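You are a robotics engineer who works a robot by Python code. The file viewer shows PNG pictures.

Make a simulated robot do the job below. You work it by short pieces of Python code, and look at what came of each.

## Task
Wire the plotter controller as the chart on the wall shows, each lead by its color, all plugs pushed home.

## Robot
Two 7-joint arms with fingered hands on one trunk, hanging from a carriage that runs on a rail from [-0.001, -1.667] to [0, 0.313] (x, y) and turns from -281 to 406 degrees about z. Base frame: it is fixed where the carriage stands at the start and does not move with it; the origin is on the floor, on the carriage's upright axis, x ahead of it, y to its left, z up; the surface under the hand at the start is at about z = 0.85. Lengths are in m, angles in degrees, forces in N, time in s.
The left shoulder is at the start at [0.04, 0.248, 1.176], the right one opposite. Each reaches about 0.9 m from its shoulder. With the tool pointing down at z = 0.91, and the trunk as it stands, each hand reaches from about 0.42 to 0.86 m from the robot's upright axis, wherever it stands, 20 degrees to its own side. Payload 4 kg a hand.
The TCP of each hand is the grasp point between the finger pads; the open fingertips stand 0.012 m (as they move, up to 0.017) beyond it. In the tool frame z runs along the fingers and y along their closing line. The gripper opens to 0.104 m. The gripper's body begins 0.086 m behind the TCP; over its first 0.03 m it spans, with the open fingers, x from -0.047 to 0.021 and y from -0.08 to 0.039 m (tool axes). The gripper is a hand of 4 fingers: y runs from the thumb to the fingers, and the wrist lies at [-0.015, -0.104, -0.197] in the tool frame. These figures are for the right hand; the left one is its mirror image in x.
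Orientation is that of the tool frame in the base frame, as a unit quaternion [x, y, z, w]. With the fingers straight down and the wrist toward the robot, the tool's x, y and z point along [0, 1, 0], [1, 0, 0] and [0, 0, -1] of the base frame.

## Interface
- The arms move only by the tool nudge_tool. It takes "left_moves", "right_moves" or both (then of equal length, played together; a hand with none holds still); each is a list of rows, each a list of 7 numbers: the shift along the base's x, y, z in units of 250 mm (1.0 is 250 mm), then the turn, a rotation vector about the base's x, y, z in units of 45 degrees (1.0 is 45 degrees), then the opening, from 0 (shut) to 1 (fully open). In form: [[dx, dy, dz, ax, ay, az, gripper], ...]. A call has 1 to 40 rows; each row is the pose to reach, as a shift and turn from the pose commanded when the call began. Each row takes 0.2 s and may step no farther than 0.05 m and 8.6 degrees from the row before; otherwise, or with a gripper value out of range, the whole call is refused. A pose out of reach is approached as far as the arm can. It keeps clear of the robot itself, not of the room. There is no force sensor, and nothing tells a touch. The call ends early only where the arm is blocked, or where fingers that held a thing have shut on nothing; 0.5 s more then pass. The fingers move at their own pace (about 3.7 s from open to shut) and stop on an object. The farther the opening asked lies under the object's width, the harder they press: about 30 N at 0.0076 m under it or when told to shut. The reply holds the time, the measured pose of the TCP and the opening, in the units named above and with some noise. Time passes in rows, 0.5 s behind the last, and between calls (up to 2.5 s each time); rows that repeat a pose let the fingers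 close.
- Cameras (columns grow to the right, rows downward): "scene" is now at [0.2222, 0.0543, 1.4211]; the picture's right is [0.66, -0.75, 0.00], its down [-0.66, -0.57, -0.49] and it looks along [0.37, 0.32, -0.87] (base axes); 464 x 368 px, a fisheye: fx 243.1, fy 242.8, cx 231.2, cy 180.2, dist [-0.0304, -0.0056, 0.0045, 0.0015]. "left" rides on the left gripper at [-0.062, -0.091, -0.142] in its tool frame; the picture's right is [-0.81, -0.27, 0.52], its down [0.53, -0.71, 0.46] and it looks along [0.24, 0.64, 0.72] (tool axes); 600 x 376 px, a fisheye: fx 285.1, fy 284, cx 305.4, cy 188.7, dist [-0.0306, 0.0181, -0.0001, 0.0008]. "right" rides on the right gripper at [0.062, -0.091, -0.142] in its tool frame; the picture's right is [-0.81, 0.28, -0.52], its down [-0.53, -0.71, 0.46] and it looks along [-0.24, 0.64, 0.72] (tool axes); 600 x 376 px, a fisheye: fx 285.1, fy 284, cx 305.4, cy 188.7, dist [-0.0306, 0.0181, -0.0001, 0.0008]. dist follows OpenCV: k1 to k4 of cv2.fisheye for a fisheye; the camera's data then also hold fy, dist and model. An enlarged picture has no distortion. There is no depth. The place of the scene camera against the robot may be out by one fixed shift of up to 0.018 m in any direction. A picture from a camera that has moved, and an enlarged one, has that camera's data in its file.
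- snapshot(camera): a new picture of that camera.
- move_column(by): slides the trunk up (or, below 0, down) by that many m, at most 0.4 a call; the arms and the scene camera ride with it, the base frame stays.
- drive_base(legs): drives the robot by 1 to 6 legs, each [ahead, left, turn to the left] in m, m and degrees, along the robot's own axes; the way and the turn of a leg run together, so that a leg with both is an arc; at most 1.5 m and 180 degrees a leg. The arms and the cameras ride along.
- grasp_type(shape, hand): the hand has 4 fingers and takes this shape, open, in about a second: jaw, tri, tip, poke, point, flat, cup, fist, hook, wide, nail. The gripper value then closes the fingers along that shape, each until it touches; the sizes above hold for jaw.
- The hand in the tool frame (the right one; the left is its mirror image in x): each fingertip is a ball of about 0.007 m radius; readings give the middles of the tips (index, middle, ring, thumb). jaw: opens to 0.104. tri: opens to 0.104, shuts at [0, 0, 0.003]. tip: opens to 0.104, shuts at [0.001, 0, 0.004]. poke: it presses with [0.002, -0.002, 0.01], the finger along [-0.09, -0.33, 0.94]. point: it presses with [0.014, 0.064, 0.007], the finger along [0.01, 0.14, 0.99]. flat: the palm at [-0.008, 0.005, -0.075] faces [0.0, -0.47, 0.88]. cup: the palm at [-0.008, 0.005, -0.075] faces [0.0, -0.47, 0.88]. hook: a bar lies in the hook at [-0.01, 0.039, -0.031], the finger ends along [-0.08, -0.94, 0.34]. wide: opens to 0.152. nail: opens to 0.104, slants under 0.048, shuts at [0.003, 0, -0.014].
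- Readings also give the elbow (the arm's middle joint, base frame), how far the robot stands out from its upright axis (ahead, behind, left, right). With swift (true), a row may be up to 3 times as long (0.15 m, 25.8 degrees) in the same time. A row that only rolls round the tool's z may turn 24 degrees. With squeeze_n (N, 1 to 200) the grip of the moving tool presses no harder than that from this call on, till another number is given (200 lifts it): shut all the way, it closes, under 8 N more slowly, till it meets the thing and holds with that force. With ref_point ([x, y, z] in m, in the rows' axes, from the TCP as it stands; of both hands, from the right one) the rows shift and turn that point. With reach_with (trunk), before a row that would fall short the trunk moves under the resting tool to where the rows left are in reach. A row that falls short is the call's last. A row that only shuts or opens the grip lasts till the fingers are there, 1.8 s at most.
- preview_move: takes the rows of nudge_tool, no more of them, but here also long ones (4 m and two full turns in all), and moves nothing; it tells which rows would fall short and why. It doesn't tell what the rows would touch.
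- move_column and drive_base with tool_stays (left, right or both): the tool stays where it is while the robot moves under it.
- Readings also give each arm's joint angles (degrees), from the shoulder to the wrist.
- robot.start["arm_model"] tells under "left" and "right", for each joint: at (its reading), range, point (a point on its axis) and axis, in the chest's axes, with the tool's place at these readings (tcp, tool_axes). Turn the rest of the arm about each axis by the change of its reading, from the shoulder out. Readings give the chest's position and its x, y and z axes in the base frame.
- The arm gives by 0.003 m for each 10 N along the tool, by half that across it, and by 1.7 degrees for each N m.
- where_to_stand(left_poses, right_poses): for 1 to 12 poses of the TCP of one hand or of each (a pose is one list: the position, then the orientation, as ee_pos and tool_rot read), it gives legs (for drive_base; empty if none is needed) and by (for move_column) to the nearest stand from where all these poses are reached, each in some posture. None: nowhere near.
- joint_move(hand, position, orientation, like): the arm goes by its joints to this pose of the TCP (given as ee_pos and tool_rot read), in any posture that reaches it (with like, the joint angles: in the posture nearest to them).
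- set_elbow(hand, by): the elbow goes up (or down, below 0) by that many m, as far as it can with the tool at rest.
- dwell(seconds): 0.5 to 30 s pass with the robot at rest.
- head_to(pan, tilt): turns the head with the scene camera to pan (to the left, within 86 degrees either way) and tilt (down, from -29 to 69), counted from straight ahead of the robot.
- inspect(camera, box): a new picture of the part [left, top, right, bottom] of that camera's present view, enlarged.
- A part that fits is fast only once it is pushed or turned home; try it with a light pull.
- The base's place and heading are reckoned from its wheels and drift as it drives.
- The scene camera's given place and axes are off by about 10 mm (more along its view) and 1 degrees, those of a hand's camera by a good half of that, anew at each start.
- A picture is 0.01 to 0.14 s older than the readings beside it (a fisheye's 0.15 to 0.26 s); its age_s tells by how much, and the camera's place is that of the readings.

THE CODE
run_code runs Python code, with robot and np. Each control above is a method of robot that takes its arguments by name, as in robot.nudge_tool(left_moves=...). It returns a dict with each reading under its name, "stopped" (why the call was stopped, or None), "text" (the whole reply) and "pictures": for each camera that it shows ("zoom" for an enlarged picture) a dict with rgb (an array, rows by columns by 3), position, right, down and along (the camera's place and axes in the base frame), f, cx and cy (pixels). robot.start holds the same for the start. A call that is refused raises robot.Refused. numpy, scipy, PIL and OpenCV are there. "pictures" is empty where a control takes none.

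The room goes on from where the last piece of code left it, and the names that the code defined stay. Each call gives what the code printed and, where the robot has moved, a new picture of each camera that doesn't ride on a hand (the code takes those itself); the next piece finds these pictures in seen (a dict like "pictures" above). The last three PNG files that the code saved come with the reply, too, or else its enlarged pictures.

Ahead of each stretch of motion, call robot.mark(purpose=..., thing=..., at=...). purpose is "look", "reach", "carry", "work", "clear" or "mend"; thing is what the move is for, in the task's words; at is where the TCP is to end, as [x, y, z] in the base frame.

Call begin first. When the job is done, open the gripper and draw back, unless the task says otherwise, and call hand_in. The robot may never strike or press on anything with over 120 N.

Request:
begin()

```text
The code runs in /workdir/runs/start0.
time_s: 0.0
left_ee_pos: [0.3941, 0.4993, 1.104]
left_tool_rot: [0.708, 0.706, 0.0, 0.001]
left_grip_width: 0.1035
left_shape: jaw
left_fingertips: [[-0.0066, 0.0577, 0.0022], [0.0104, 0.0589, 0.0045], [0.0274, 0.0602, 0.0004], [0.0, -0.0584, 0.0018]]
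left_joint angles: [-5.4, 62.8, 46.9, 121.2, 73.5, -101.0, 10.3]
left_elbow: [0.0478, 0.5474, 1.048]
right_ee_pos: [0.5913, 0.0586, 1.1987]
right_tool_rot: [0.707, 0.707, 0.0, 0.0]
right_grip_width: 0.1036
right_shape: jaw
right_fingertips: [[0.0063, 0.0582, 0.0027], [-0.0116, 0.0587, 0.004], [-0.0282, 0.0591, 0.0001], [0.0003, -0.0592, 0.0016]]
right_joint angles: [105.9, 6.9, -75.4, 73.8, -113.5, 95.0, -116.8]
right_elbow: [0.3496, -0.2573, 1.2706]
trunk travel left (down, up): [-0.298, 0.465]
robot x, y, heading: [0.0034, -0.0015, -0.2]
stands out: [0.667, 0.094, 0.616, 0.332]
chest position: [-0.0003, -0.0008, 1.1772]
chest axes: [[1.0, 0.0, 0.0], [0.0, 1.0, 0.0], [0.0, 0.0, 1.0]]
head pan, tilt: [41.1, 60.4]
at 0 s; pictures: scene
```

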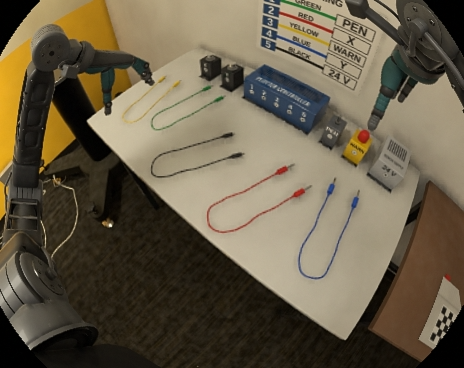

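```python
import pprint
for k,v in robot.start.items():
    if k!='pictures': print(k, v)
p=robot.start['pictures']['scene']
print({k:v for k,v in p.items() if k!='rgb'})
r=robot.inspect(camera='scene',box=[250,0,390,100])
r=robot.inspect(camera='scene',box=[180,40,340,160])
r=robot.inspect(camera='scene',box=[300,100,430,200])
print(r['text'])
```

```text
stopped None
text time_s: 0.0
left_ee_pos: [0.3941, 0.4993, 1.104]
left_tool_rot: [0.708, 0.706, 0.0, 0.001]
left_grip_width: 0.1035
left_shape: jaw
left_fingertips: [[-0.0066, 0.0577, 0.0022], [0.0104, 0.0589, 0.0045], [0.0274, 0.0602, 0.0004], [0.0, -0.0584, 0.0018]]
left_joint angles: [-5.4, 62.8, 46.9, 121.2, 73.5, -101.0, 10.3]
left_elbow: [0.0478, 0.5474, 1.048]
right_ee_pos: [0.5913, 0.0586, 1.1987]
right_tool_rot: [0.707, 0.707, 0.0, 0.0]
right_grip_width: 0.1036
right_shape: jaw
right_fingertips: [[0.0063, 0.0582, 0.0027], [-0.0116, 0.0587, 0.004], [-0.0282, 0.0591, 0.0001], [0.0003, -0.0592, 0.0016]]
right_joint angles: [105.9, 6.9, -75.4, 73.8, -113.5, 95.0, -116.8]
right_elbow: [0.3496, -0.2573, 1.2706]
trunk travel left (down, up): [-0.298, 0.465]
robot x, y, heading: [0.0034, -0.0015, -0.2]
stands out: [0.667, 0.094, 0.616, 0.332]
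chest position: [-0.0003, -0.0008, 1.1772]
chest axes: [[1.0, 0.0, 0.0], [0.0, 1.0, 0.0], [0.0, 0.0, 1.0]]
head pan, tilt: [41.1, 60.4]
time_s 0.0
left_ee_pos [0.3941, 0.4993, 1.104]
left_tool_rot [0.708, 0.706, 0.0, 0.001]
left_grip_width 0.1035
left_shape jaw
left_fingertips [[-0.0066, 0.0577, 0.0022], [0.0104, 0.0589, 0.0045], [0.0274, 0.0602, 0.0004], [0.0, -0.0584, 0.0018]]
left_joint angles [-5.4, 62.8, 46.9, 121.2, 73.5, -101.0, 10.3]
left_elbow [0.0478, 0.5474, 1.048]
right_ee_pos [0.5913, 0.0586, 1.1987]
right_tool_rot [0.707, 0.707, 0.0, 0.0]
right_grip_width 0.1036
right_shape jaw
right_fingertips [[0.0063, 0.0582, 0.0027], [-0.0116, 0.0587, 0.004], [-0.0282, 0.0591, 0.0001], [0.0003, -0.0592, 0.0016]]
right_joint angles [105.9, 6.9, -75.4, 73.8, -113.5, 95.0, -116.8]
right_elbow [0.3496, -0.2573, 1.2706]
trunk travel left (down, up) [-0.298, 0.465]
robot x, y, heading [0.0034, -0.0015, -0.2]
stands out [0.667, 0.094, 0.616, 0.332]
chest position [-0.0003, -0.0008, 1.1772]
chest axes [[1.0, 0.0, 0.0], [0.0, 1.0, 0.0], [0.0, 0.0, 1.0]]
head pan, tilt [41.1, 60.4]
arm_model {'left': {'at': [-5.36, 62.83, 46.9, 121.18, 73.54, -101.03, 10.25], 'range': [[-66.0, 170.0], [-23.0, 147.0], [-147.0, 147.0], [2.0, 144.0], [-164.0, 164.0], [-115.0, 115.0], [-172.0, 172.0]], 'point': [[0.04, 0.1765, 0.0], [0.04, 0.2483, 0.0], [0.0358, 0.3349, -0.0442], [0.0489, 0.5472, -0.1296], [0.1334, 0.5562, -0.0497], [0.2902, 0.5143, 0.1258], [0.3233, 0.5143, 0.0819]], 'axis': [[0.0, -1.0, 0.0], [0.9956, 0.0, -0.0934], [0.0427, -0.8897, 0.4546], [0.6701, -0.312, -0.6735], [-0.656, 0.1754, -0.7341], [-0.143, -0.9839, -0.1072], [-0.6018, 0.0004, 0.7986]], 'slides': [False, False, False, False, False, False, False], 'tcp': [0.3947, 0.4992, -0.0715], 'tool_axes': [[0.0009, 1.0, 0.0001], [1.0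, -0.0009, 0.0], [0.0, 0.0001, -1.0]]}, 'right': {'at': [105.86, 6.86, -75.38, 73.81, -113.53, 94.95, -116.78], 'range': [[-66.0, 170.0], [-23.0, 147.0], [-147.0, 147.0], [2.0, 144.0], [-164.0, 164.0], [-115.0, 115.0], [-172.0, 172.0]], 'point': [[0.04, -0.1765, 0.0], [0.04, -0.2483, 0.0], [0.1329, -0.2599, 0.0264], [0.3512, -0.2575, 0.0965], [0.4135, -0.1692, 0.1403], [0.4869, 0.0434, 0.2214], [0.52, 0.0434, 0.1774]], 'axis': [[0.0, -1.0, 0.0], [0.2733, 0.0, -0.9619], [0.955, -0.1195, 0.2713], [-0.2934, -0.2506, 0.9225], [0.3068, 0.8893, 0.3391], [-0.713, 0.4508, -0.5371], [0.6017, 0.0, -0.7987]], 'slides': [False, False, False, False, False, False, False], 'tcp': [0.5913, 0.0584, 0.0241], 'tool_axes': [[0.0002, 1.0, 0.0001], [1.0, -0.0002, -0.0002], [-0.0002, 0.0001, -1.0]]}}
{'position': array([0.2222, 0.0543, 1.4211]), 'right': array([ 0.6573, -0.7537,  0.    ]), 'down': array([-0.6551, -0.5713, -0.4944]), 'along': array([ 0.3726,  0.3249, -0.8693]), 'f': 243.1, 'cx': 231.2, 'cy': 180.2, 'fy': 242.8, 'dist': array([-0.0304, -0.0056,  0.0045,  0.0015]), 'model': 'fisheye', 'age_s': 0.231}
2.15 times; it has an f, cx and cy of its own
at 0 s; pictures: 002_zoom.png, 003_zoom.png, 004_zoom.png
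```

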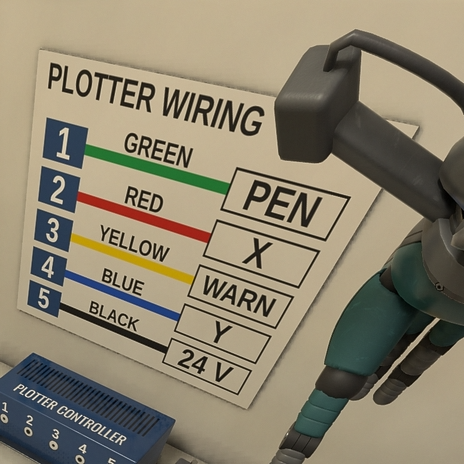

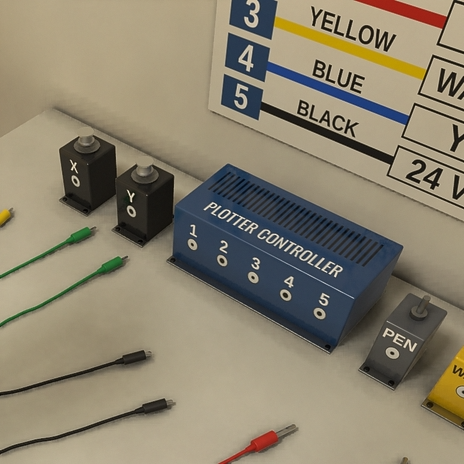

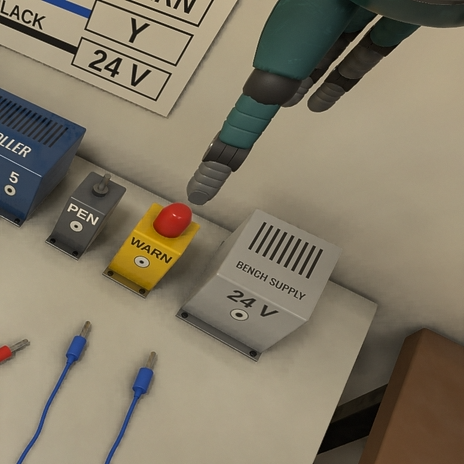

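```python
from PIL import Image
import cv2
from scipy.spatial.transform import Rotation as Rot
def save(p,name,s=2):
    im=Image.fromarray(np.asarray(p['rgb']).astype(np.uint8)); im=im.resize((int(im.width*s),int(im.height*s)),Image.LANCZOS); im.save(name)
def snap(c):
    r=robot.snapshot(camera=c); return r['pictures'][c]
S0=snap('scene');L0=snap('left');R0=snap('right')
save(S0,'s.png',2.5);save(L0,'l.png');save(R0,'r.png')
print({k:v for k,v in L0.items() if k!='rgb'})
print({k:v for k,v in r['pictures']['zoom'].items() if k!='rgb'})
```

```text
{'position': array([0.3055, 0.4378, 1.2458]), 'right': array([-0.2734, -0.8103, -0.5183]), 'down': array([-0.7137,  0.5322, -0.4555]), 'along': array([ 0.6449,  0.2454, -0.7238]), 'f': 285.1, 'cx': 305.4, 'cy': 188.7, 'fy': 284.0, 'dist': array([-0.0306,  0.0181, -0.0001,  0.0008]), 'model': 'fisheye', 'age_s': 0.224}
{'position': array([0.2222, 0.0543, 1.4211]), 'right': array([ 0.6573, -0.7537,  0.    ]), 'down': array([-0.6551, -0.5713, -0.4944]), 'along': array([ 0.3726,  0.3249, -0.8693]), 'f': 522.4, 'cx': -152.9, 'cy': 327.5, 'age_s': 0.231}
at 0 s; pictures: s.png, l.png, r.png
```

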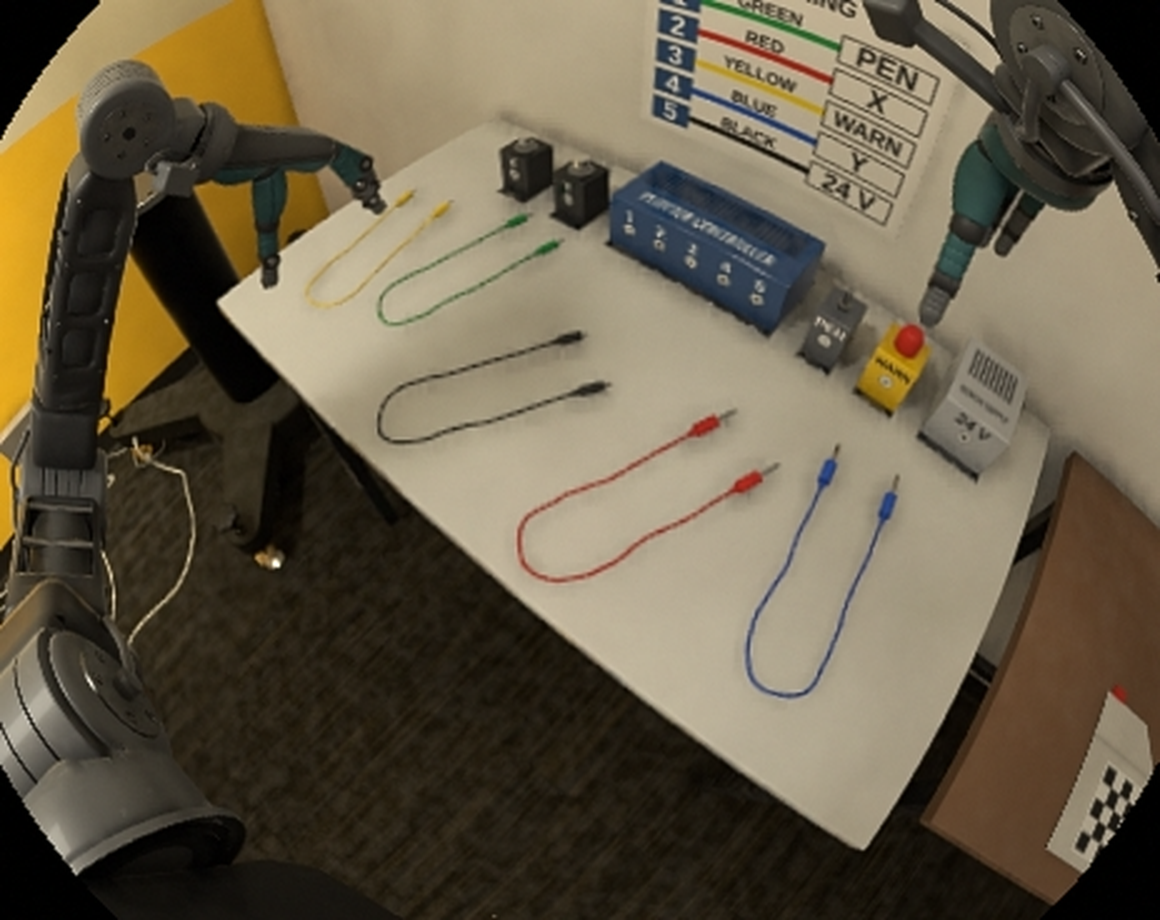

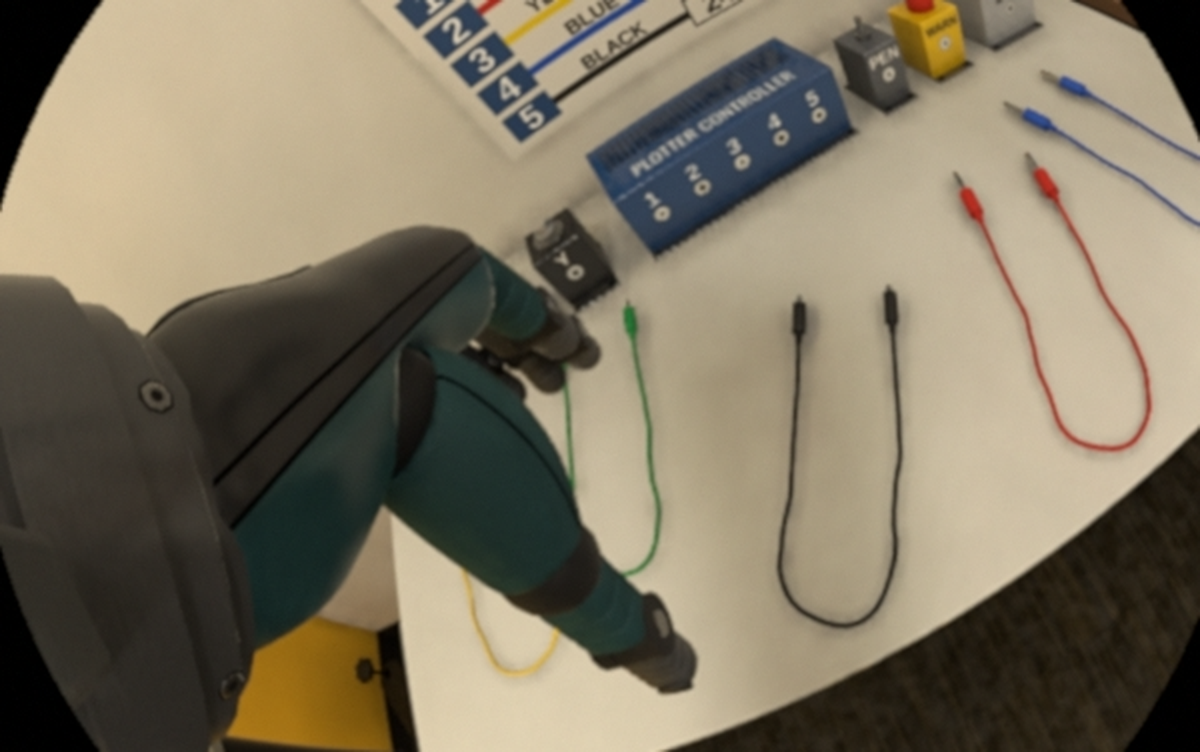

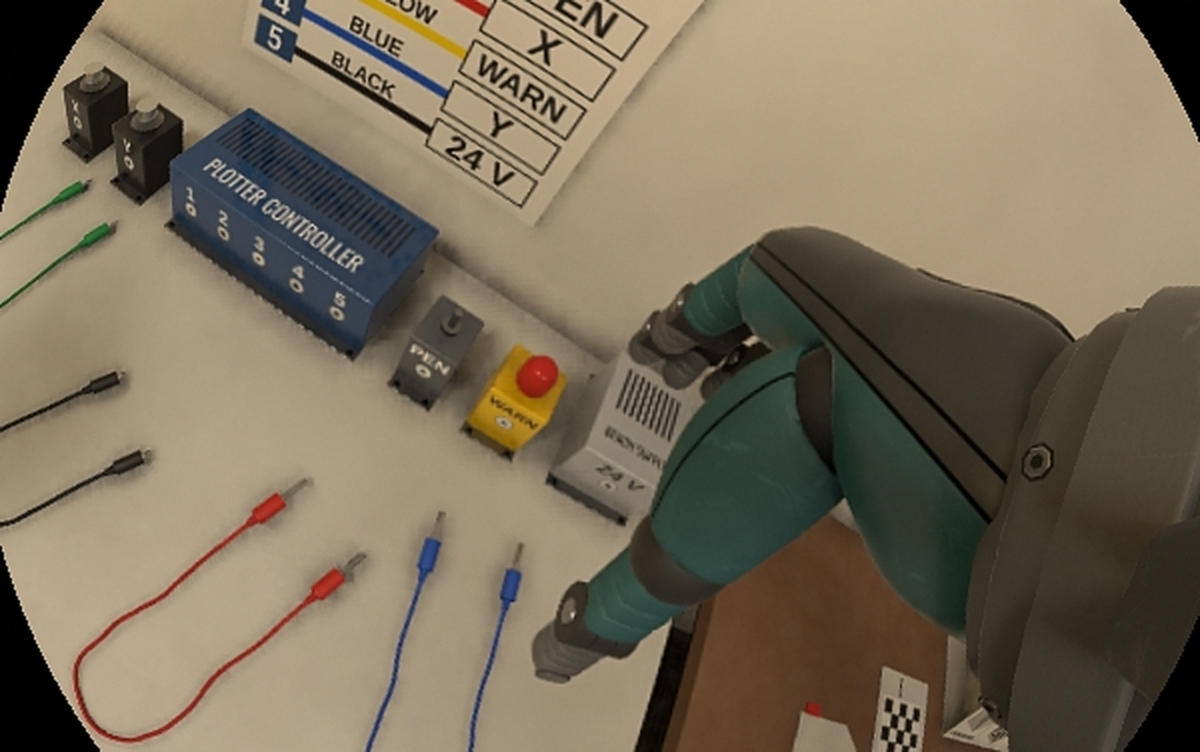

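```python
def zoom(c,box):
    r=robot.inspect(camera=c,box=[float(b) for b in box]); return r['pictures']['zoom']
def zc(c,u,v,h):
    return zoom(c,[u-h,v-h,u+h,v+h])
def ray(p,u,v):
    if p.get('model')=='fisheye':
        K=np.array([[p['f'],0,p['cx']],[0,p['fy'],p['cy']],[0,0,1]])
        x,y=cv2.fisheye.undistortPoints(np.array([[[u,v]]],float),K,np.array(p['dist'],float))[0,0]
    else:
        x=(u-p['cx'])/p['f'];y=(v-p['cy'])/p.get('fy',p['f'])
    d=np.array(p['right'])*x+np.array(p['down'])*y+np.array(p['along'])
    return np.array(p['position'],float),d/np.linalg.norm(d)
def proj(p,X):
    d=np.array(X,float)-p['position']
    c=np.array([d@p['right'],d@p['down'],d@p['along']])
    if p.get('model')=='fisheye':
        r=np.hypot(c[0],c[1]);th=np.arctan2(r,c[2]);k=p['dist']
        td=th*(1+k[0]*th**2+k[1]*th**4+k[2]*th**6+k[3]*th**8)
        return np.array([p['cx']+p['f']*td*c[0]/r,p['cy']+p['fy']*td*c[1]/r])
    return np.array([p['cx']+p['f']*c[0]/c[2],p['cy']+p['f']*c[1]/c[2]])
def onz(p,u,v,z):
    o,d=ray(p,u,v);return o+d*(z-o[2])/d[2]
def tri(rays):
    A=np.zeros((3,3));b=np.zeros(3)
    for o,d in rays:
        M=np.eye(3)-np.outer(d,d);A+=M;b+=M@o
    X=np.linalg.solve(A,b)
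    return X,[np.linalg.norm(np.cross(X-o,d)) for o,d in rays]
def mosaic(ps,name,cols=3,s=1.0):
    ims=[Image.fromarray(np.asarray(p['rgb'] if isinstance(p,dict) else p).astype(np.uint8)) for p in ps]
    ims=[i.resize((int(i.width*s),int(i.height*s)),Image.LANCZOS) for i in ims]
    w=max(i.width for i in ims);h=max(i.height for i in ims)
    rows=(len(ims)+cols-1)//cols
    M=Image.new('RGB',(w*min(cols,len(ims)),h*rows))
    for k,i in enumerate(ims): M.paste(i,(w*(k%cols),h*(k//cols)))
    M.save(name);print(name,'tile',w,h)
np.set_printoptions(precision=4,suppress=True)
Z=[zc('right',150,272,40),zc('right',235,280,35),zc('right',60,212,35),zc('right',45,108,30),zc('right',150,140,30),zc('right',235,200,35)]
mosaic(Z,'m.png',s=0.9)
print([ (z['f'],z['rgb'].shape) for z in Z])
```

```text
m.png tile 540 540
[(1266.5, (600, 600, 3)), (1966.9, (600, 600, 3)), (915.5, (600, 600, 3)), (797.4, (600, 600, 3)), (1851.9, (600, 600, 3)), (2234.4, (600, 600, 3))]
at 0 s; pictures: m.png
```

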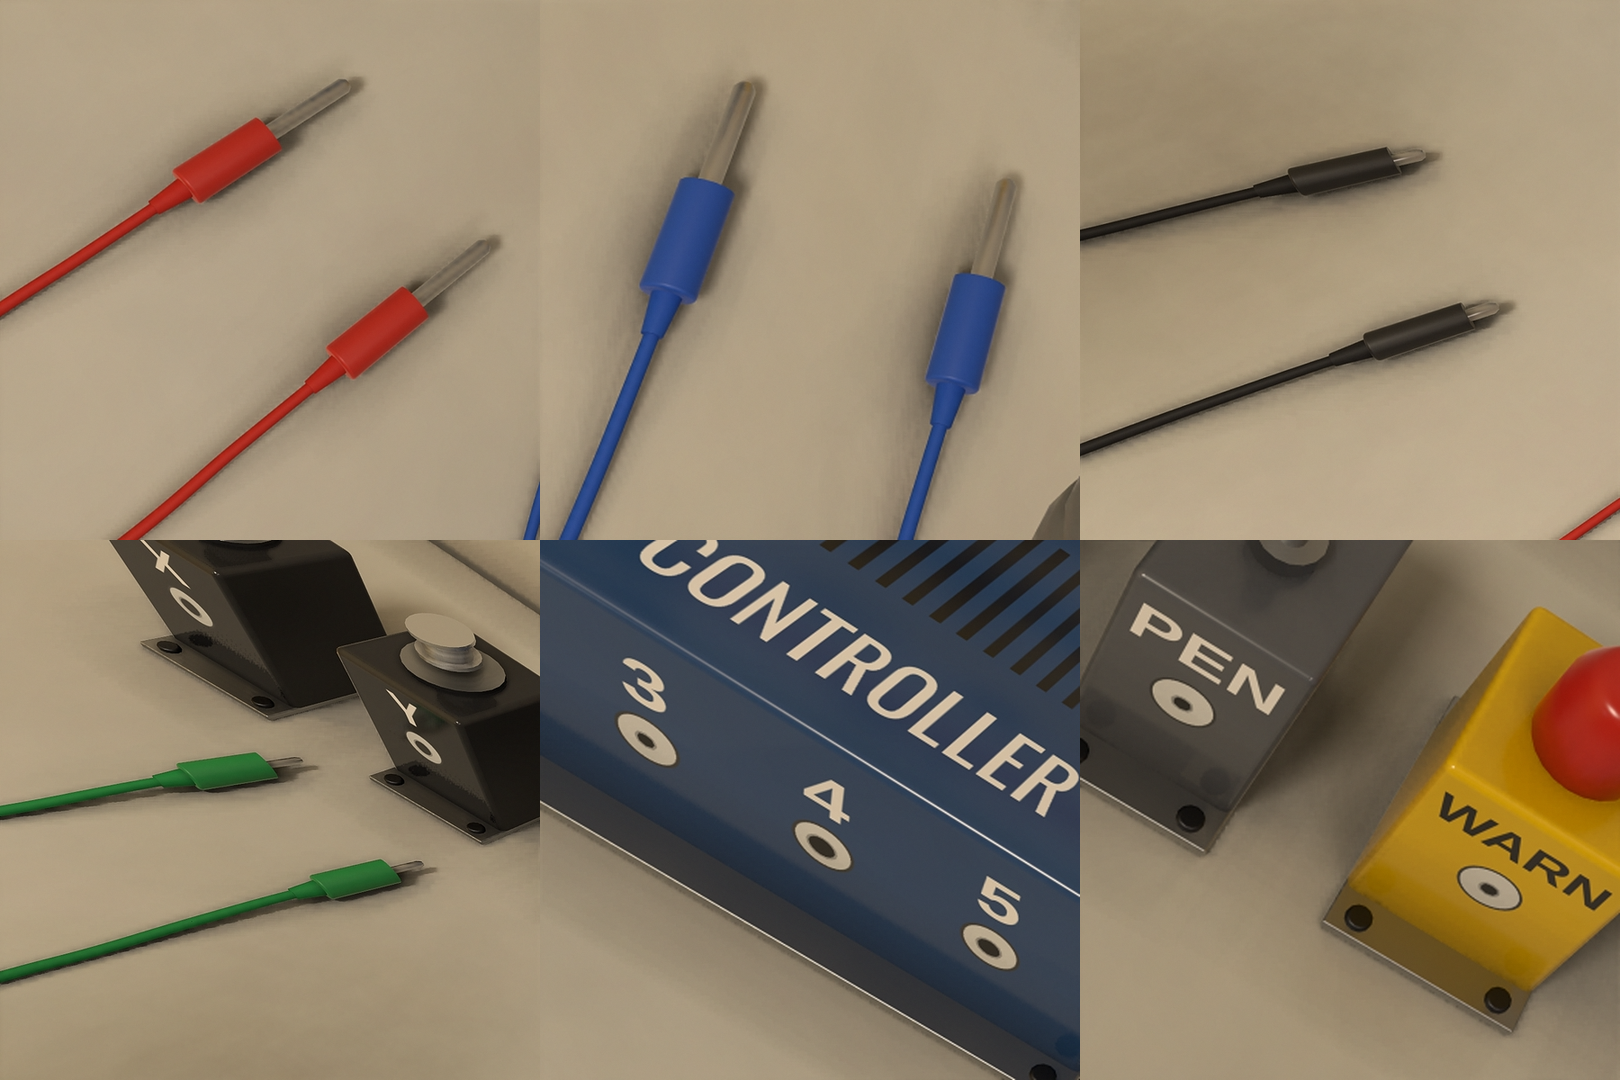

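```python
sock_px={ # scene(2.5x), left(2x), right(2x)
'X':[(513,163),None,(77,122)],
'Y':[(565,195),(574,272),(129,163)],
'1':[(629,229),(661,213),(191,210)],
'2':[(659,245),(702,187),(224,233)],
'3':[(691,262),(742,162),(259,258)],
'4':[(724,280),(781,137),(296,285)],
'5':[(757,298),(819,115),(337,313)],
'PEN':[(824,340),(889,74),(423,371)],
'WARN':[(886,382),(945,42),(504,423)],
'24V':[(964,437),None,(608,484)]}
S_est={}
for k,v in sock_px.items():
    rs=[]
    for p,s,uv in zip([S0,L0,R0],[2.5,2,2],v):
        if uv: rs.append(ray(p,(uv[0]+.5)/s-.5,(uv[1]+.5)/s-.5))
    X,e=tri(rs);S_est[k]=X;print(k,X,np.array(e))
def zat(c,P,X,h):
    u,v=proj(P,X);return zc(c,u,v,h)
ZS={}
for c,P in [('scene',S0),('left',L0),('right',R0)]:
    i=['scene','left','right'].index(c);s=[2.5,2,2][i]
    ZS[c]={}
    for k,v in sock_px.items():
        if v[i]:
            try: ZS[c][k]=zc(c,v[i][0]/s,v[i][1]/s,14 if c=='scene' else 18)
            except Exception as e: print(c,k,e)
    mosaic(list(ZS[c].values()),c+'.png',cols=5,s=0.7 if c=='scene' else 0.55)
```

```text
X [0.8127 0.7139 0.8506] [0.0029 0.0029]
Y [0.7853 0.5604 0.8781] [0.0112 0.0048 0.0068]
1 [0.7875 0.4464 0.8742] [0.0104 0.0046 0.0061]
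2 [0.7884 0.3947 0.8733] [0.01   0.0039 0.0069]
3 [0.7895 0.3431 0.8722] [0.009  0.0032 0.007 ]
4 [0.789  0.2909 0.8731] [0.0082 0.0029 0.0068]
5 [0.7902 0.2394 0.8722] [0.0062 0.0022 0.0062]
PEN [0.7905 0.1358 0.8712] [0.0053 0.0023 0.0062]
WARN [0.7928 0.0404 0.8684] [0.0055 0.0025 0.0066]
24V [ 0.8153 -0.0931  0.8432] [0.0037 0.0037]
scene.png tile 324 324
left.png tile 330 330
right.png tile 330 330
at 0 s; pictures: scene.png, left.png, right.png
```

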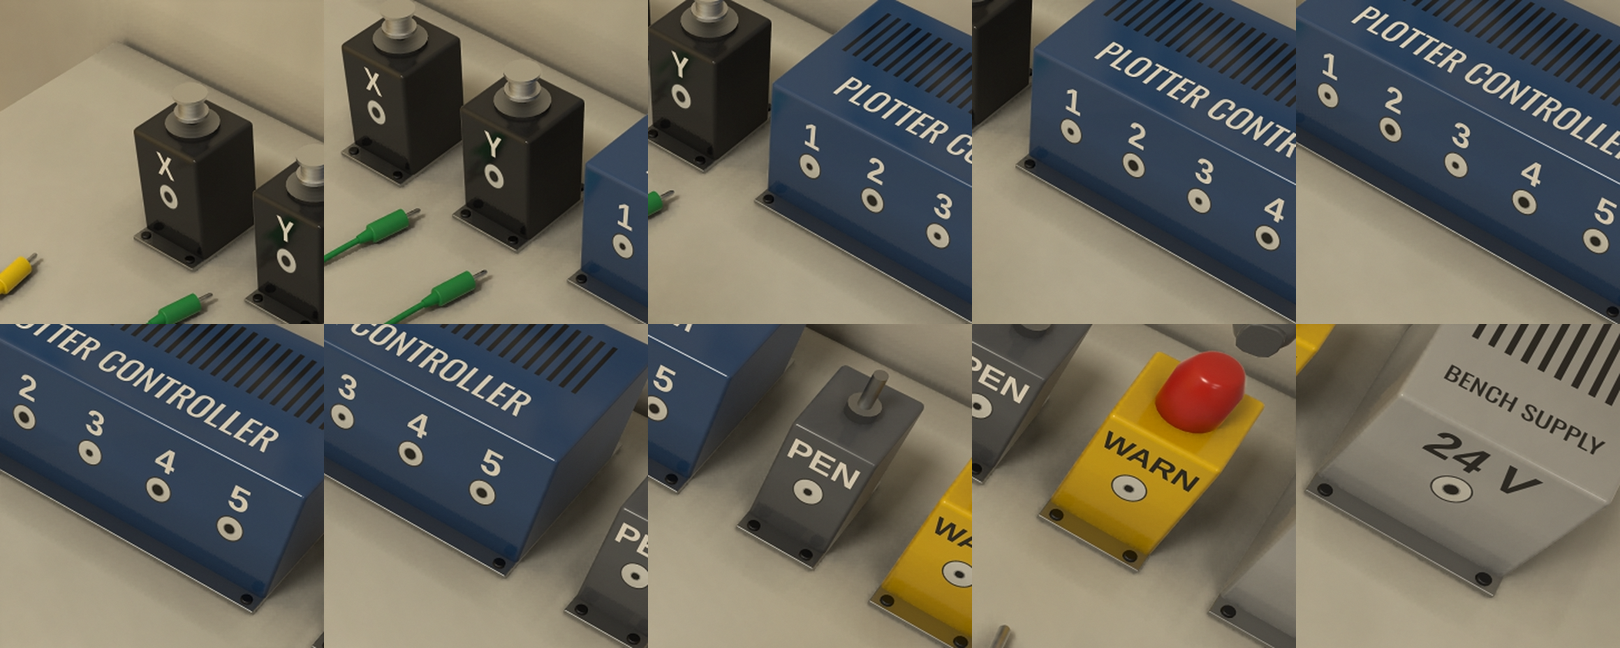

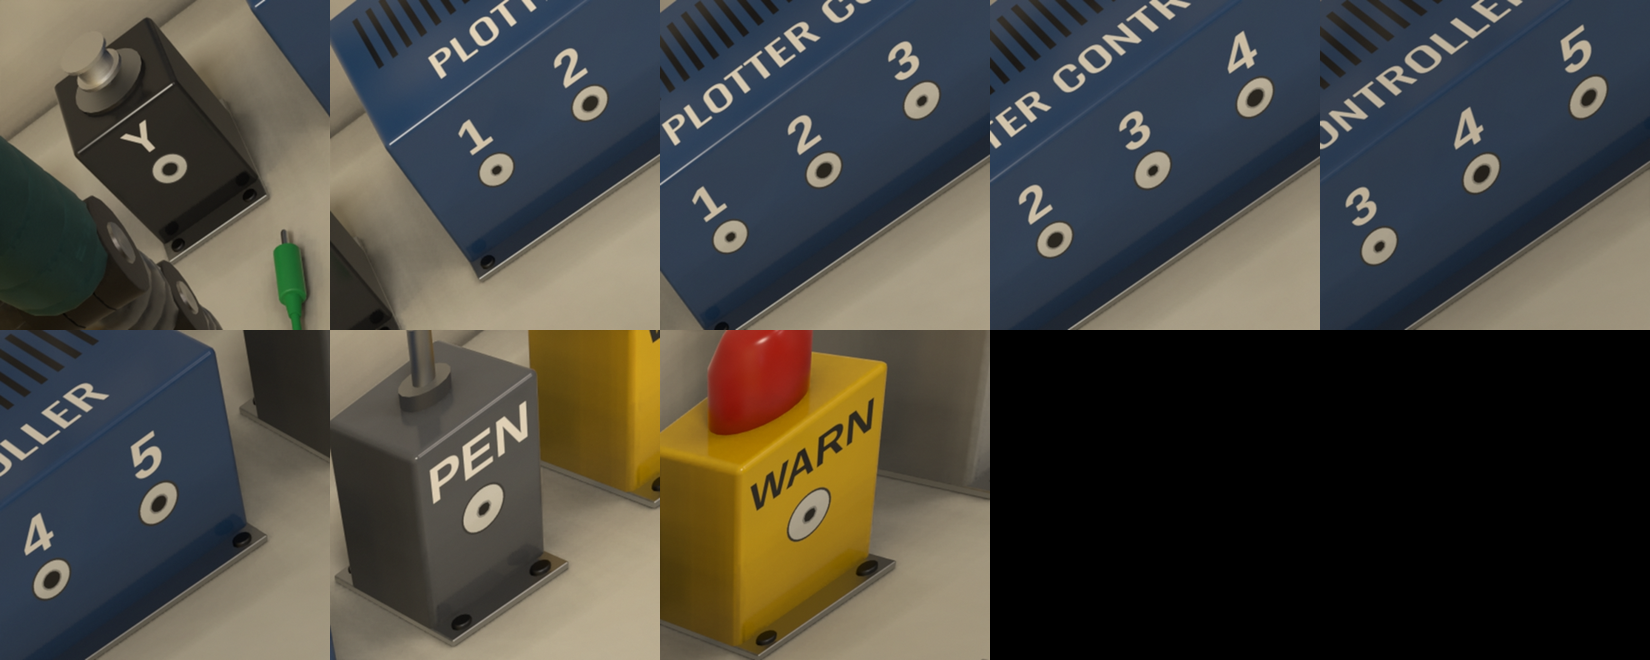

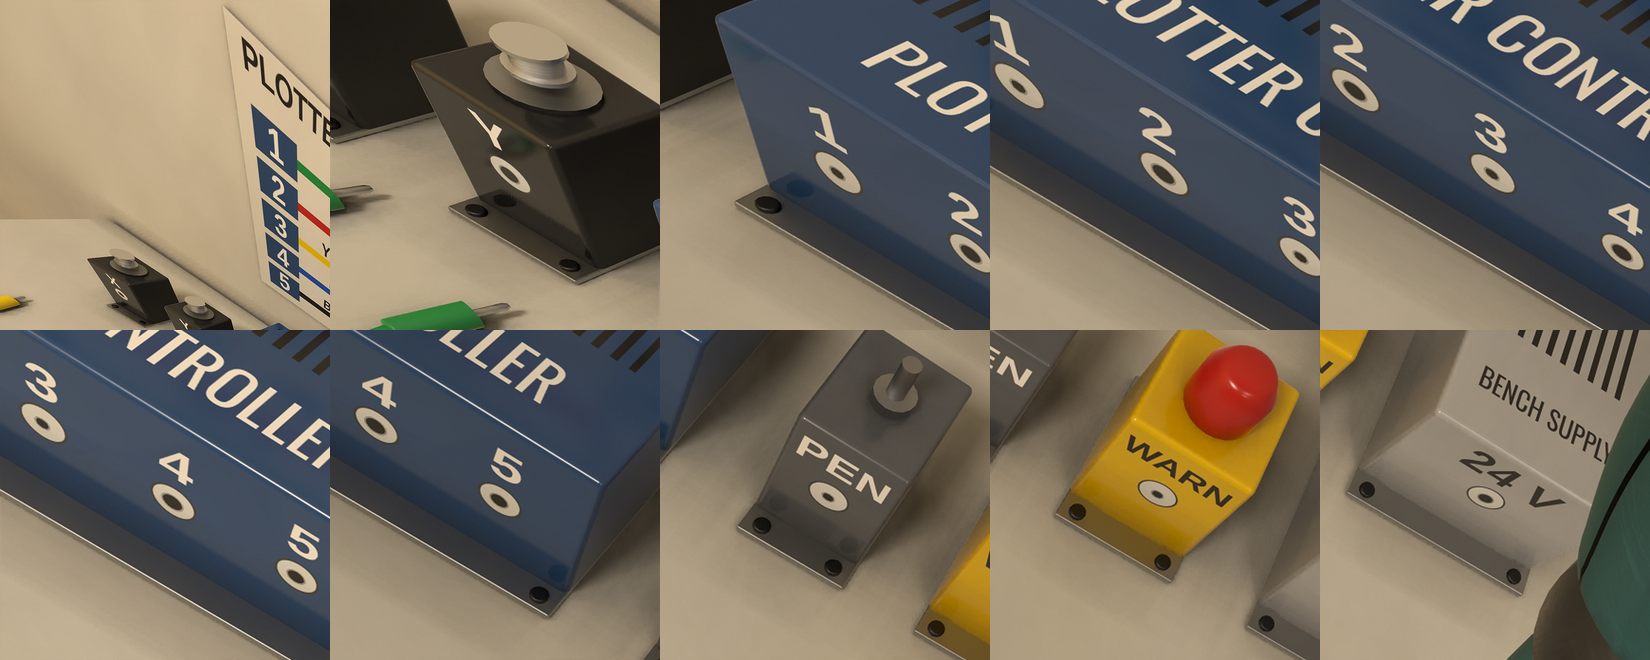

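```python
from scipy import ndimage as ndi
def hole(p,uv,rad=40,dbg=False):
    """centre of the dark hole inside a bright ring nearest uv"""
    g=np.asarray(p['rgb']).astype(float).mean(2);g=ndi.gaussian_filter(g,0.8)
    u0,v0=int(round(uv[0])),int(round(uv[1]));H,W=g.shape
    a,b,c,d=max(0,v0-2*rad),min(H,v0+2*rad),max(0,u0-2*rad),min(W,u0+2*rad)
    if b-a<10 or d-c<10: return None
    w=g[a:b,c:d];hi=np.percentile(w,99);lo=w.min();best=None
    th=lo+(hi-lo)*0.55
    lab,n=ndi.label(w<th)
    for i in range(1,n+1):
        m=lab==i;A=m.sum()
        if A<12 or m[0].any() or m[-1].any() or m[:,0].any() or m[:,-1].any(): continue
        ys,xs=np.nonzero(m);C=np.cov(xs,ys);fill=A/(4*np.pi*np.sqrt(max(np.linalg.det(C),1e-6)))
        if fill<0.93: continue
        md=ndi.binary_dilation(m,iterations=2);wt=np.clip((hi*0.85-w)/(hi*0.85-th),0,1.3)*md
        cy,cx=ndi.center_of_mass(wt);dist=np.hypot(cx+c-uv[0],cy+a-uv[1])
        if dist<rad and (best is None or dist<best[0]): best=(dist,np.array([cx+c,cy+a]),A,2*np.sqrt(np.linalg.eigvalsh(C)))
    return None if best is None else (best if dbg else best[1])
OBS=[] # (cam, picture, name, uv)
for i,(c,P) in enumerate([('scene',S0),('left',L0),('right',R0)]):
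    s=[2.5,2,2][i]
    for k,z in ZS[c].items():
        uv=sock_px[k][i];o,d=ray(P,(uv[0]+.5)/s-.5,(uv[1]+.5)/s-.5)
        h=hole(z,proj(z,o+d),50 if k=='X' else 30,True)
        print(c,k,proj(z,o+d),h)
pl_px={'yellow':[(405,198),(441,210)],'green':[(517,221),(548,248)],'black':[(568,338),(593,387)],'red':[(708,425),(750,481)],'blue':[(828,470),(888,502)]}
PZ={}
for k,v in pl_px.items():
    for j,uv in enumerate(v):
        PZ[(k,j)]=zc('scene',uv[0]/2.5,uv[1]/2.5,16)
        print(k,j,onz(S0,uv[0]/2.5,uv[1]/2.5,0.85),PZ[(k,j)]['f'])
mosaic(list(PZ.values()),'m.png',cols=4,s=1)
```

```text
scene X [233.4939 235.6544] (np.float64(46.75611964821607), array([240.612 , 281.8655]), np.int64(116), array([4.3812, 8.5074]))
scene Y [230.6192 233.885 ] (np.float64(22.034921198873768), array([242.5499, 252.4106]), np.int64(141), array([5.0628, 8.915 ]))
scene 1 [227.3439 233.6232] (np.float64(5.765816153482276), array([230.785 , 238.2495]), np.int64(64), array([3.6868, 5.5935]))
scene 2 [226.8196 233.4096] (np.float64(4.9089739039306215), array([230.4546, 236.7088]), np.int64(194), array([6.4522, 9.6253]))
scene 3 [226.3535 233.6346] (np.float64(3.1559454701077896), array([227.9004, 236.3854]), np.int64(85), array([4.3919, 6.2377]))
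scene 4 [225.5535 234.2816] (np.float64(3.152208506813481), array([225.3292, 237.4258]), np.int64(215), array([7.1376, 9.6426]))
scene 5 [224.9101 234.3487] (np.float64(7.044149996162649), array([225.3704, 241.3778]), np.int64(188), array([6.751 , 8.9102]))
scene PEN [223.8813 234.1383] (np.float64(7.571708102332048), array([228.1755, 240.3746]), np.int64(112), array([5.1168, 7.0343]))
scene WARN [221.8531 233.8829] (np.float64(2.6615224747229815), array([223.986 , 235.4749]), np.int64(118), array([5.0796, 7.4739]))
scene 24V [218.9263 231.3541] (np.float64(5.942973368447014), array([221.4788, 236.721 ]), np.int64(278), array([ 7.2176, 12.3075]))
left Y [299.7439 301.1882] (np.float64(10.701691157489105), array([308.6307, 307.1508]), np.int64(601), array([12.2656, 15.6204]))
left 1 [294.2486 302.9046] (np.float64(10.541925007646485), array([302.7678, 309.1139]), np.int64(280), array([ 8.2515, 10.8463]))
left 2 [292.5977 304.4953] (np.float64(7.507880979082523), array([298.1267, 309.5746]), np.int64(733), array([13.2166, 17.6823]))
left 3 [290.6196 306.4616] (np.float64(6.317062575159093), array([295.8703, 309.9737]), np.int64(311), array([ 8.3466, 11.909 ]))
left 4 [288.4462 308.2767] (np.float64(9.158982080605728), array([293.5229, 315.9   ]), np.int64(834), array([13.3549, 19.8989]))
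left 5 [284.695  311.6202] (np.float64(5.4606150251866925), array([288.495 , 315.5417]), np.int64(716), array([11.9334, 19.1303]))
left PEN [275.7678 319.6137] (np.float64(6.342559192556509), array([279.4693, 324.7641]), np.int64(404), array([ 8.4187, 15.3297]))
left WARN [267.7534 327.0691] (np.float64(9.627542577549324), array([271.6475, 335.874 ]), np.int64(369), array([ 7.4975, 15.7139]))
right X [219.2868 534.0451] (np.float64(1.0047301324266686), array([219.8212, 534.896 ]), np.int64(23), array([1.111 , 6.5949]))
right Y [330.0061 318.6659] (np.float64(4.530972914817797), array([325.7191, 317.1993]), np.int64(412), array([ 6.1951, 21.2337]))
right 1 [323.7605 314.4424] (np.float64(1.9340348826385783), array([321.8511, 314.7502]), np.int64(304), array([ 5.9408, 16.3539]))
right 2 [319.6036 311.81  ] (np.float64(6.896849265381575), array([314.6823, 316.642 ]), np.int64(850), array([10.1568, 26.673 ]))
right 3 [314.6626 308.8811] (np.float64(7.7215165429548644), array([311.772 , 316.0412]), np.int64(319), array([ 6.4882, 15.7176]))
right 4 [310.5727 306.1805] (np.float64(6.939121722076883), array([312.8894, 312.7215]), np.int64(722), array([10.1328, 22.7157]))
right 5 [307.5011 303.8312] (np.float64(6.137947870431513), array([306.8172, 309.9309]), np.int64(530), array([ 8.823 , 19.1656]))
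right PEN [302.2901 298.4041] (np.float64(6.096462658143415), array([305.1104, 303.809 ]), np.int64(237), array([ 6.2413, 12.1506]))
right WARN [300.9936 295.1824] (np.float64(4.416211631527395), array([303.7332, 298.6461]), np.int64(192), array([ 5.5853, 11.0062]))
right 24V [298.1786 294.989 ] (np.float64(11.214794337055537), array([300.3786, 305.9859]), np.int64(324), array([ 7.2082, 14.3494]))
yellow 0 [0.6376 0.7878 0.85  ] 1730.9
yellow 1 [0.651 0.71  0.85 ] 1730.9
green 0 [0.7032 0.5938 0.85  ] 1730.9
green 1 [0.6865 0.5152 0.85  ] 1730.9
black 0 [0.5786 0.3814 0.85  ] 1730.9
black 1 [0.542  0.3102 0.85  ] 1730.9
red 0 [0.5883 0.179  0.85  ] 1730.9
red 1 [0.5607 0.1024 0.85  ] 1730.9
blue 0 [0.6338 0.0378 0.85  ] 1730.9
blue 1 [ 0.6483 -0.0431  0.85  ] 1730.9
m.png tile 464 464
at 0 s; pictures: m.png
```

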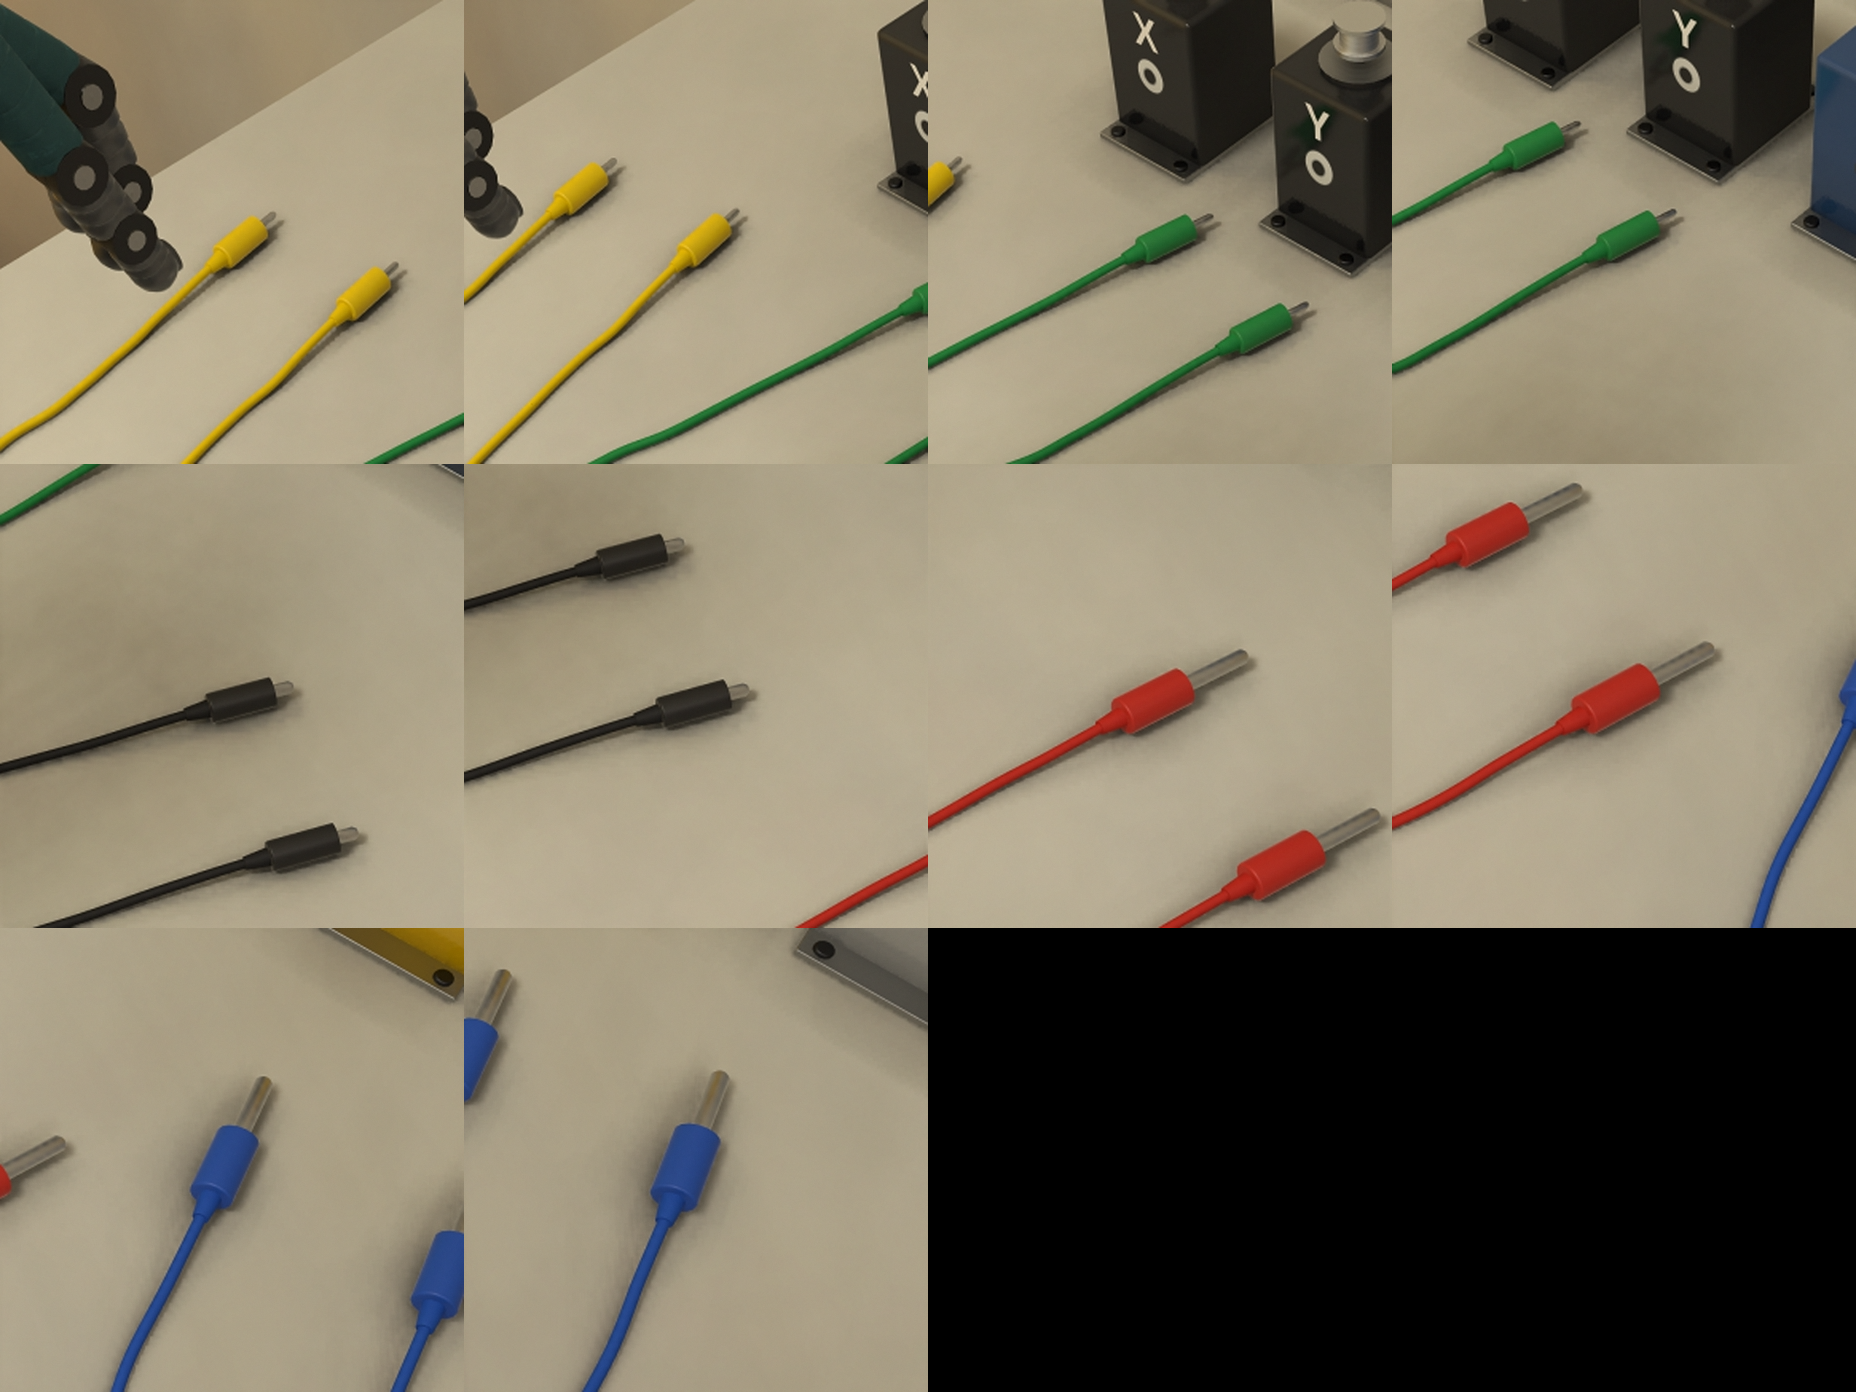

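```python
def cmask(p,col):
    rgb=np.asarray(p['rgb']).astype(float);rgb=ndi.gaussian_filter(rgb,(0.7,0.7,0));R,G,B=rgb[...,0],rgb[...,1],rgb[...,2]
    if col=='red': return (R>1.75*G)&(R>1.75*B)&(R>55)
    if col=='green': return (G>1.35*R)&(G>1.2*B)&(G>35)
    if col=='blue': return (B>1.35*R)&(B>1.2*G)&(B>45)
    if col=='yellow': return (R>2.3*B)&(G>1.9*B)&(R>90)
    if col=='black': return rgb.max(2)<78
def body(p,col,uv,wpx):
    m=cmask(p,col).astype(np.uint8);m=cv2.morphologyEx(m,cv2.MORPH_CLOSE,np.ones((5,5),np.uint8))
    k=int(wpx*0.72)|1
    o=cv2.morphologyEx(m,cv2.MORPH_OPEN,cv2.getStructuringElement(cv2.MORPH_ELLIPSE,(k,k)))
    lab,n=ndi.label(o)
    if n==0: return None
    cs=np.array(ndi.center_of_mass(o,lab,range(1,n+1)))[:,::-1];i=np.argmin(np.linalg.norm(cs-uv,axis=1))
    return cs[i],lab==i+1
def rect(p,X,size=0.09,n=450,up=None):
    """re-aim a pinhole picture straight at X"""
    o=np.array(p['position']);a=np.array(X)-o;D=np.linalg.norm(a);a/=D
    dn=np.array(p['down']) if up is None else -np.array(up,float)
    r=np.cross(dn,a);r/=np.linalg.norm(r);dn=np.cross(a,r);f=n*D/size;c=(n-1)/2
    Rs=np.array([p['right'],p['down'],p['along']]);Rn=np.array([r,dn,a])
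    Ks=np.array([[p['f'],0,p['cx']],[0,p['f'],p['cy']],[0,0,1]]);Kn=np.array([[f,0,c],[0,f,c],[0,0,1]])
    Hm=Ks@Rs@Rn.T@np.linalg.inv(Kn)
    im=cv2.warpPerspective(np.asarray(p['rgb']).astype(np.uint8),Hm,(n,n),flags=cv2.INTER_CUBIC|cv2.WARP_INVERSE_MAP)
    return dict(rgb=im,position=o,right=r,down=dn,along=a,f=f,cx=c,cy=c)
def camR(p):
    M=np.array([p['right'],p['down'],p['along']]).T;U,_,V=np.linalg.svd(M);return U@V
VIEWS=[] # dict(cam,pos,R,obs{name:dir in cam frame})
V={}
for i,(c,P) in enumerate([('scene',S0),('left',L0),('right',R0)]):
    s=[2.5,2,2][i];V[c]=dict(cam=c,pos=np.array(P['position']),R=camR(P),obs={},stand=0)
    for k,z in ZS[c].items():
        uv=sock_px[k][i];o,d=ray(P,(uv[0]+.5)/s-.5,(uv[1]+.5)/s-.5)
        h=hole(z,proj(z,o+d),50 if k=='X' else 30)
        V[c]['obs'][k]=camR(z).T@ray(z,*h)[1]
    print(c,[z['position'] for z in list(ZS[c].values())[:3]])
lpx={('green',1):(630,320),('black',0):(799,318),('black',1):(891,308),('red',0):(971,203),('red',1):(1045,183),('blue',0):(1037,119),('blue',1):(1073,86)}
rpx={('green',0):(72,191),('green',1):(97,235),('black',0):(105,382),('black',1):(128,462),('red',0):(268,508),('red',1):(328,583),('blue',0):(429,555),('blue',1):(511,585)}
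tiles=[]
for c,P,px,s in [('scene',S0,{(k,j):v[j] for k,v in pl_px.items() for j in (0,1)},2.5),('left',L0,lpx,2),('right',R0,rpx,2)]:
    for k,uv in px.items():
        z=PZ[k] if c=='scene' else zc(c,uv[0]/s,uv[1]/s,18)
        X=onz(P,uv[0]/s,uv[1]/s,0.84);q=rect(z,X,0.08,320)
        b=body(q,k[0],np.array([160,160]),50)
        if b is None: print('none',c,k);continue
        V[c]['obs']['%s%d'%k]=camR(z).T@ray(q,*b[0])[1]
        im=q['rgb'].copy();cs,_=cv2.findContours(b[1].astype(np.uint8),cv2.RETR_EXTERNAL,cv2.CHAIN_APPROX_NONE);cv2.drawContours(im,cs,-1,(255,255,255),1);tiles.append(im)
mosaic(tiles,'m.png',cols=6,s=0.9)
VIEWS=list(V.values())
from scipy.optimize import least_squares
CAMS=['scene','left','right']
def BA0():
    names=sorted({n for v in VIEWS for n in v['obs']})
    P0={}
    for n in names:
        rs=[(v['pos'],v['R']@v['obs'][n]) for v in VIEWS if n in v['obs']]
        P0[n]=tri(rs)[0] if len(rs)>1 else rs[0][0]+rs[0][1]*(0.84-rs[0][0][2])/rs[0][1][2]
    def f(x):
        res=[];P=dict(zip(names,x[18:].reshape(-1,3)))
        for i,c in enumerate(CAMS):
            e=x[6*i:6*i+6];res+=list(e[:3]/(0.01 if i==0 else 0.004))+list(e[3:]/np.radians(0.7 if i==0 else 0.4))
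        for v in VIEWS:
            e=x[6*CAMS.index(v['cam']):][:6];R=v['R']@Rot.from_rotvec(e[3:]).as_matrix();o=v['pos']+v['R']@e[:3]
            for n,d in v['obs'].items():
                q=R.T@(P[n]-o);res+=list((q/np.linalg.norm(q)-d)/(0.0003 if n in sock_px else 0.001))
        zs=np.array([P[n][2] for n in names if n not in sock_px]);res+=list((zs-zs.mean())/0.001)
        zs=np.array([P[n][2] for n in '12345']);res+=list((zs-zs.mean())/0.0002)
        return np.array(res)
    s=least_squares(f,np.r_[np.zeros(18),np.array([P0[n] for n in names]).ravel()],x_scale=0.01)
    cov=np.linalg.inv(s.jac.T@s.jac);sd=np.sqrt(np.diag(cov))
    print(s.cost,s.x[:18].reshape(3,6))
    for n,X,e in zip(names,s.x[18:].reshape(-1,3),sd[18:].reshape(-1,3)): print(n,X,e)
    return dict(zip(CAMS,s.x[:18].reshape(3,6))),dict(zip(names,s.x[18:].reshape(-1,3)))
CAL,PTS=BA0()
```

```text
scene [array([0.2222, 0.0543, 1.4211]), array([0.2222, 0.0543, 1.4211]), array([0.2222, 0.0543, 1.4211])]
left [array([0.3055, 0.4378, 1.2458]), array([0.3055, 0.4378, 1.2458]), array([0.3055, 0.4378, 1.2458])]
right [array([0.5017, 0.1187, 1.3417]), array([0.5017, 0.1187, 1.3417]), array([0.5017, 0.1187, 1.3417])]
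m.png tile 288 288
7.3863091335203945 [[ 0.0049 -0.0121  0.0117  0.0104 -0.006   0.0186]
 [-0.0002  0.0021 -0.0007  0.0048 -0.0004 -0.0073]
 [ 0.0022  0.0012 -0.0006 -0.004  -0.0034 -0.0017]]
1 [0.7872 0.4445 0.8795] [0.0068 0.0044 0.0068]
2 [0.787  0.3932 0.8795] [0.0068 0.0039 0.0068]
24V [ 0.7848 -0.0776  0.879 ] [0.0068 0.0059 0.0069]
3 [0.7867 0.342  0.8795] [0.0067 0.0036 0.0068]
4 [0.7864 0.2907 0.8795] [0.0067 0.0034 0.0068]
5 [0.7862 0.2395 0.8795] [0.0067 0.0034 0.0068]
PEN [0.7859 0.1371 0.8791] [0.0067 0.0037 0.0069]
WARN [0.7856 0.045  0.8788] [0.0068 0.0045 0.0069]
X [0.7882 0.6704 0.8801] [0.0071 0.0071 0.007 ]
Y [0.7878 0.5576 0.8797] [0.007  0.0056 0.0069]
black0 [0.6006 0.3944 0.8447] [0.0047 0.0036 0.0072]
black1 [0.5583 0.3243 0.8449] [0.0042 0.0031 0.0071]
blue0 [0.6431 0.0483 0.8454] [0.0052 0.0043 0.0072]
blue1 [ 0.6545 -0.0328  0.8452] [0.0054 0.0052 0.0072]
green0 [0.7324 0.6126 0.8452] [0.0065 0.0063 0.0072]
green1 [0.7139 0.5326 0.8451] [0.0061 0.0052 0.0072]
red0 [0.6021 0.1924 0.8456] [0.0046 0.0032 0.0071]
red1 [0.573  0.1159 0.8453] [0.0044 0.0036 0.0071]
yellow0 [0.6709 0.8159 0.8452] [0.0063 0.0092 0.0072]
yellow1 [0.6835 0.7343 0.8452] [0.0062 0.0081 0.0072]
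at 0 s; pictures: m.png
```

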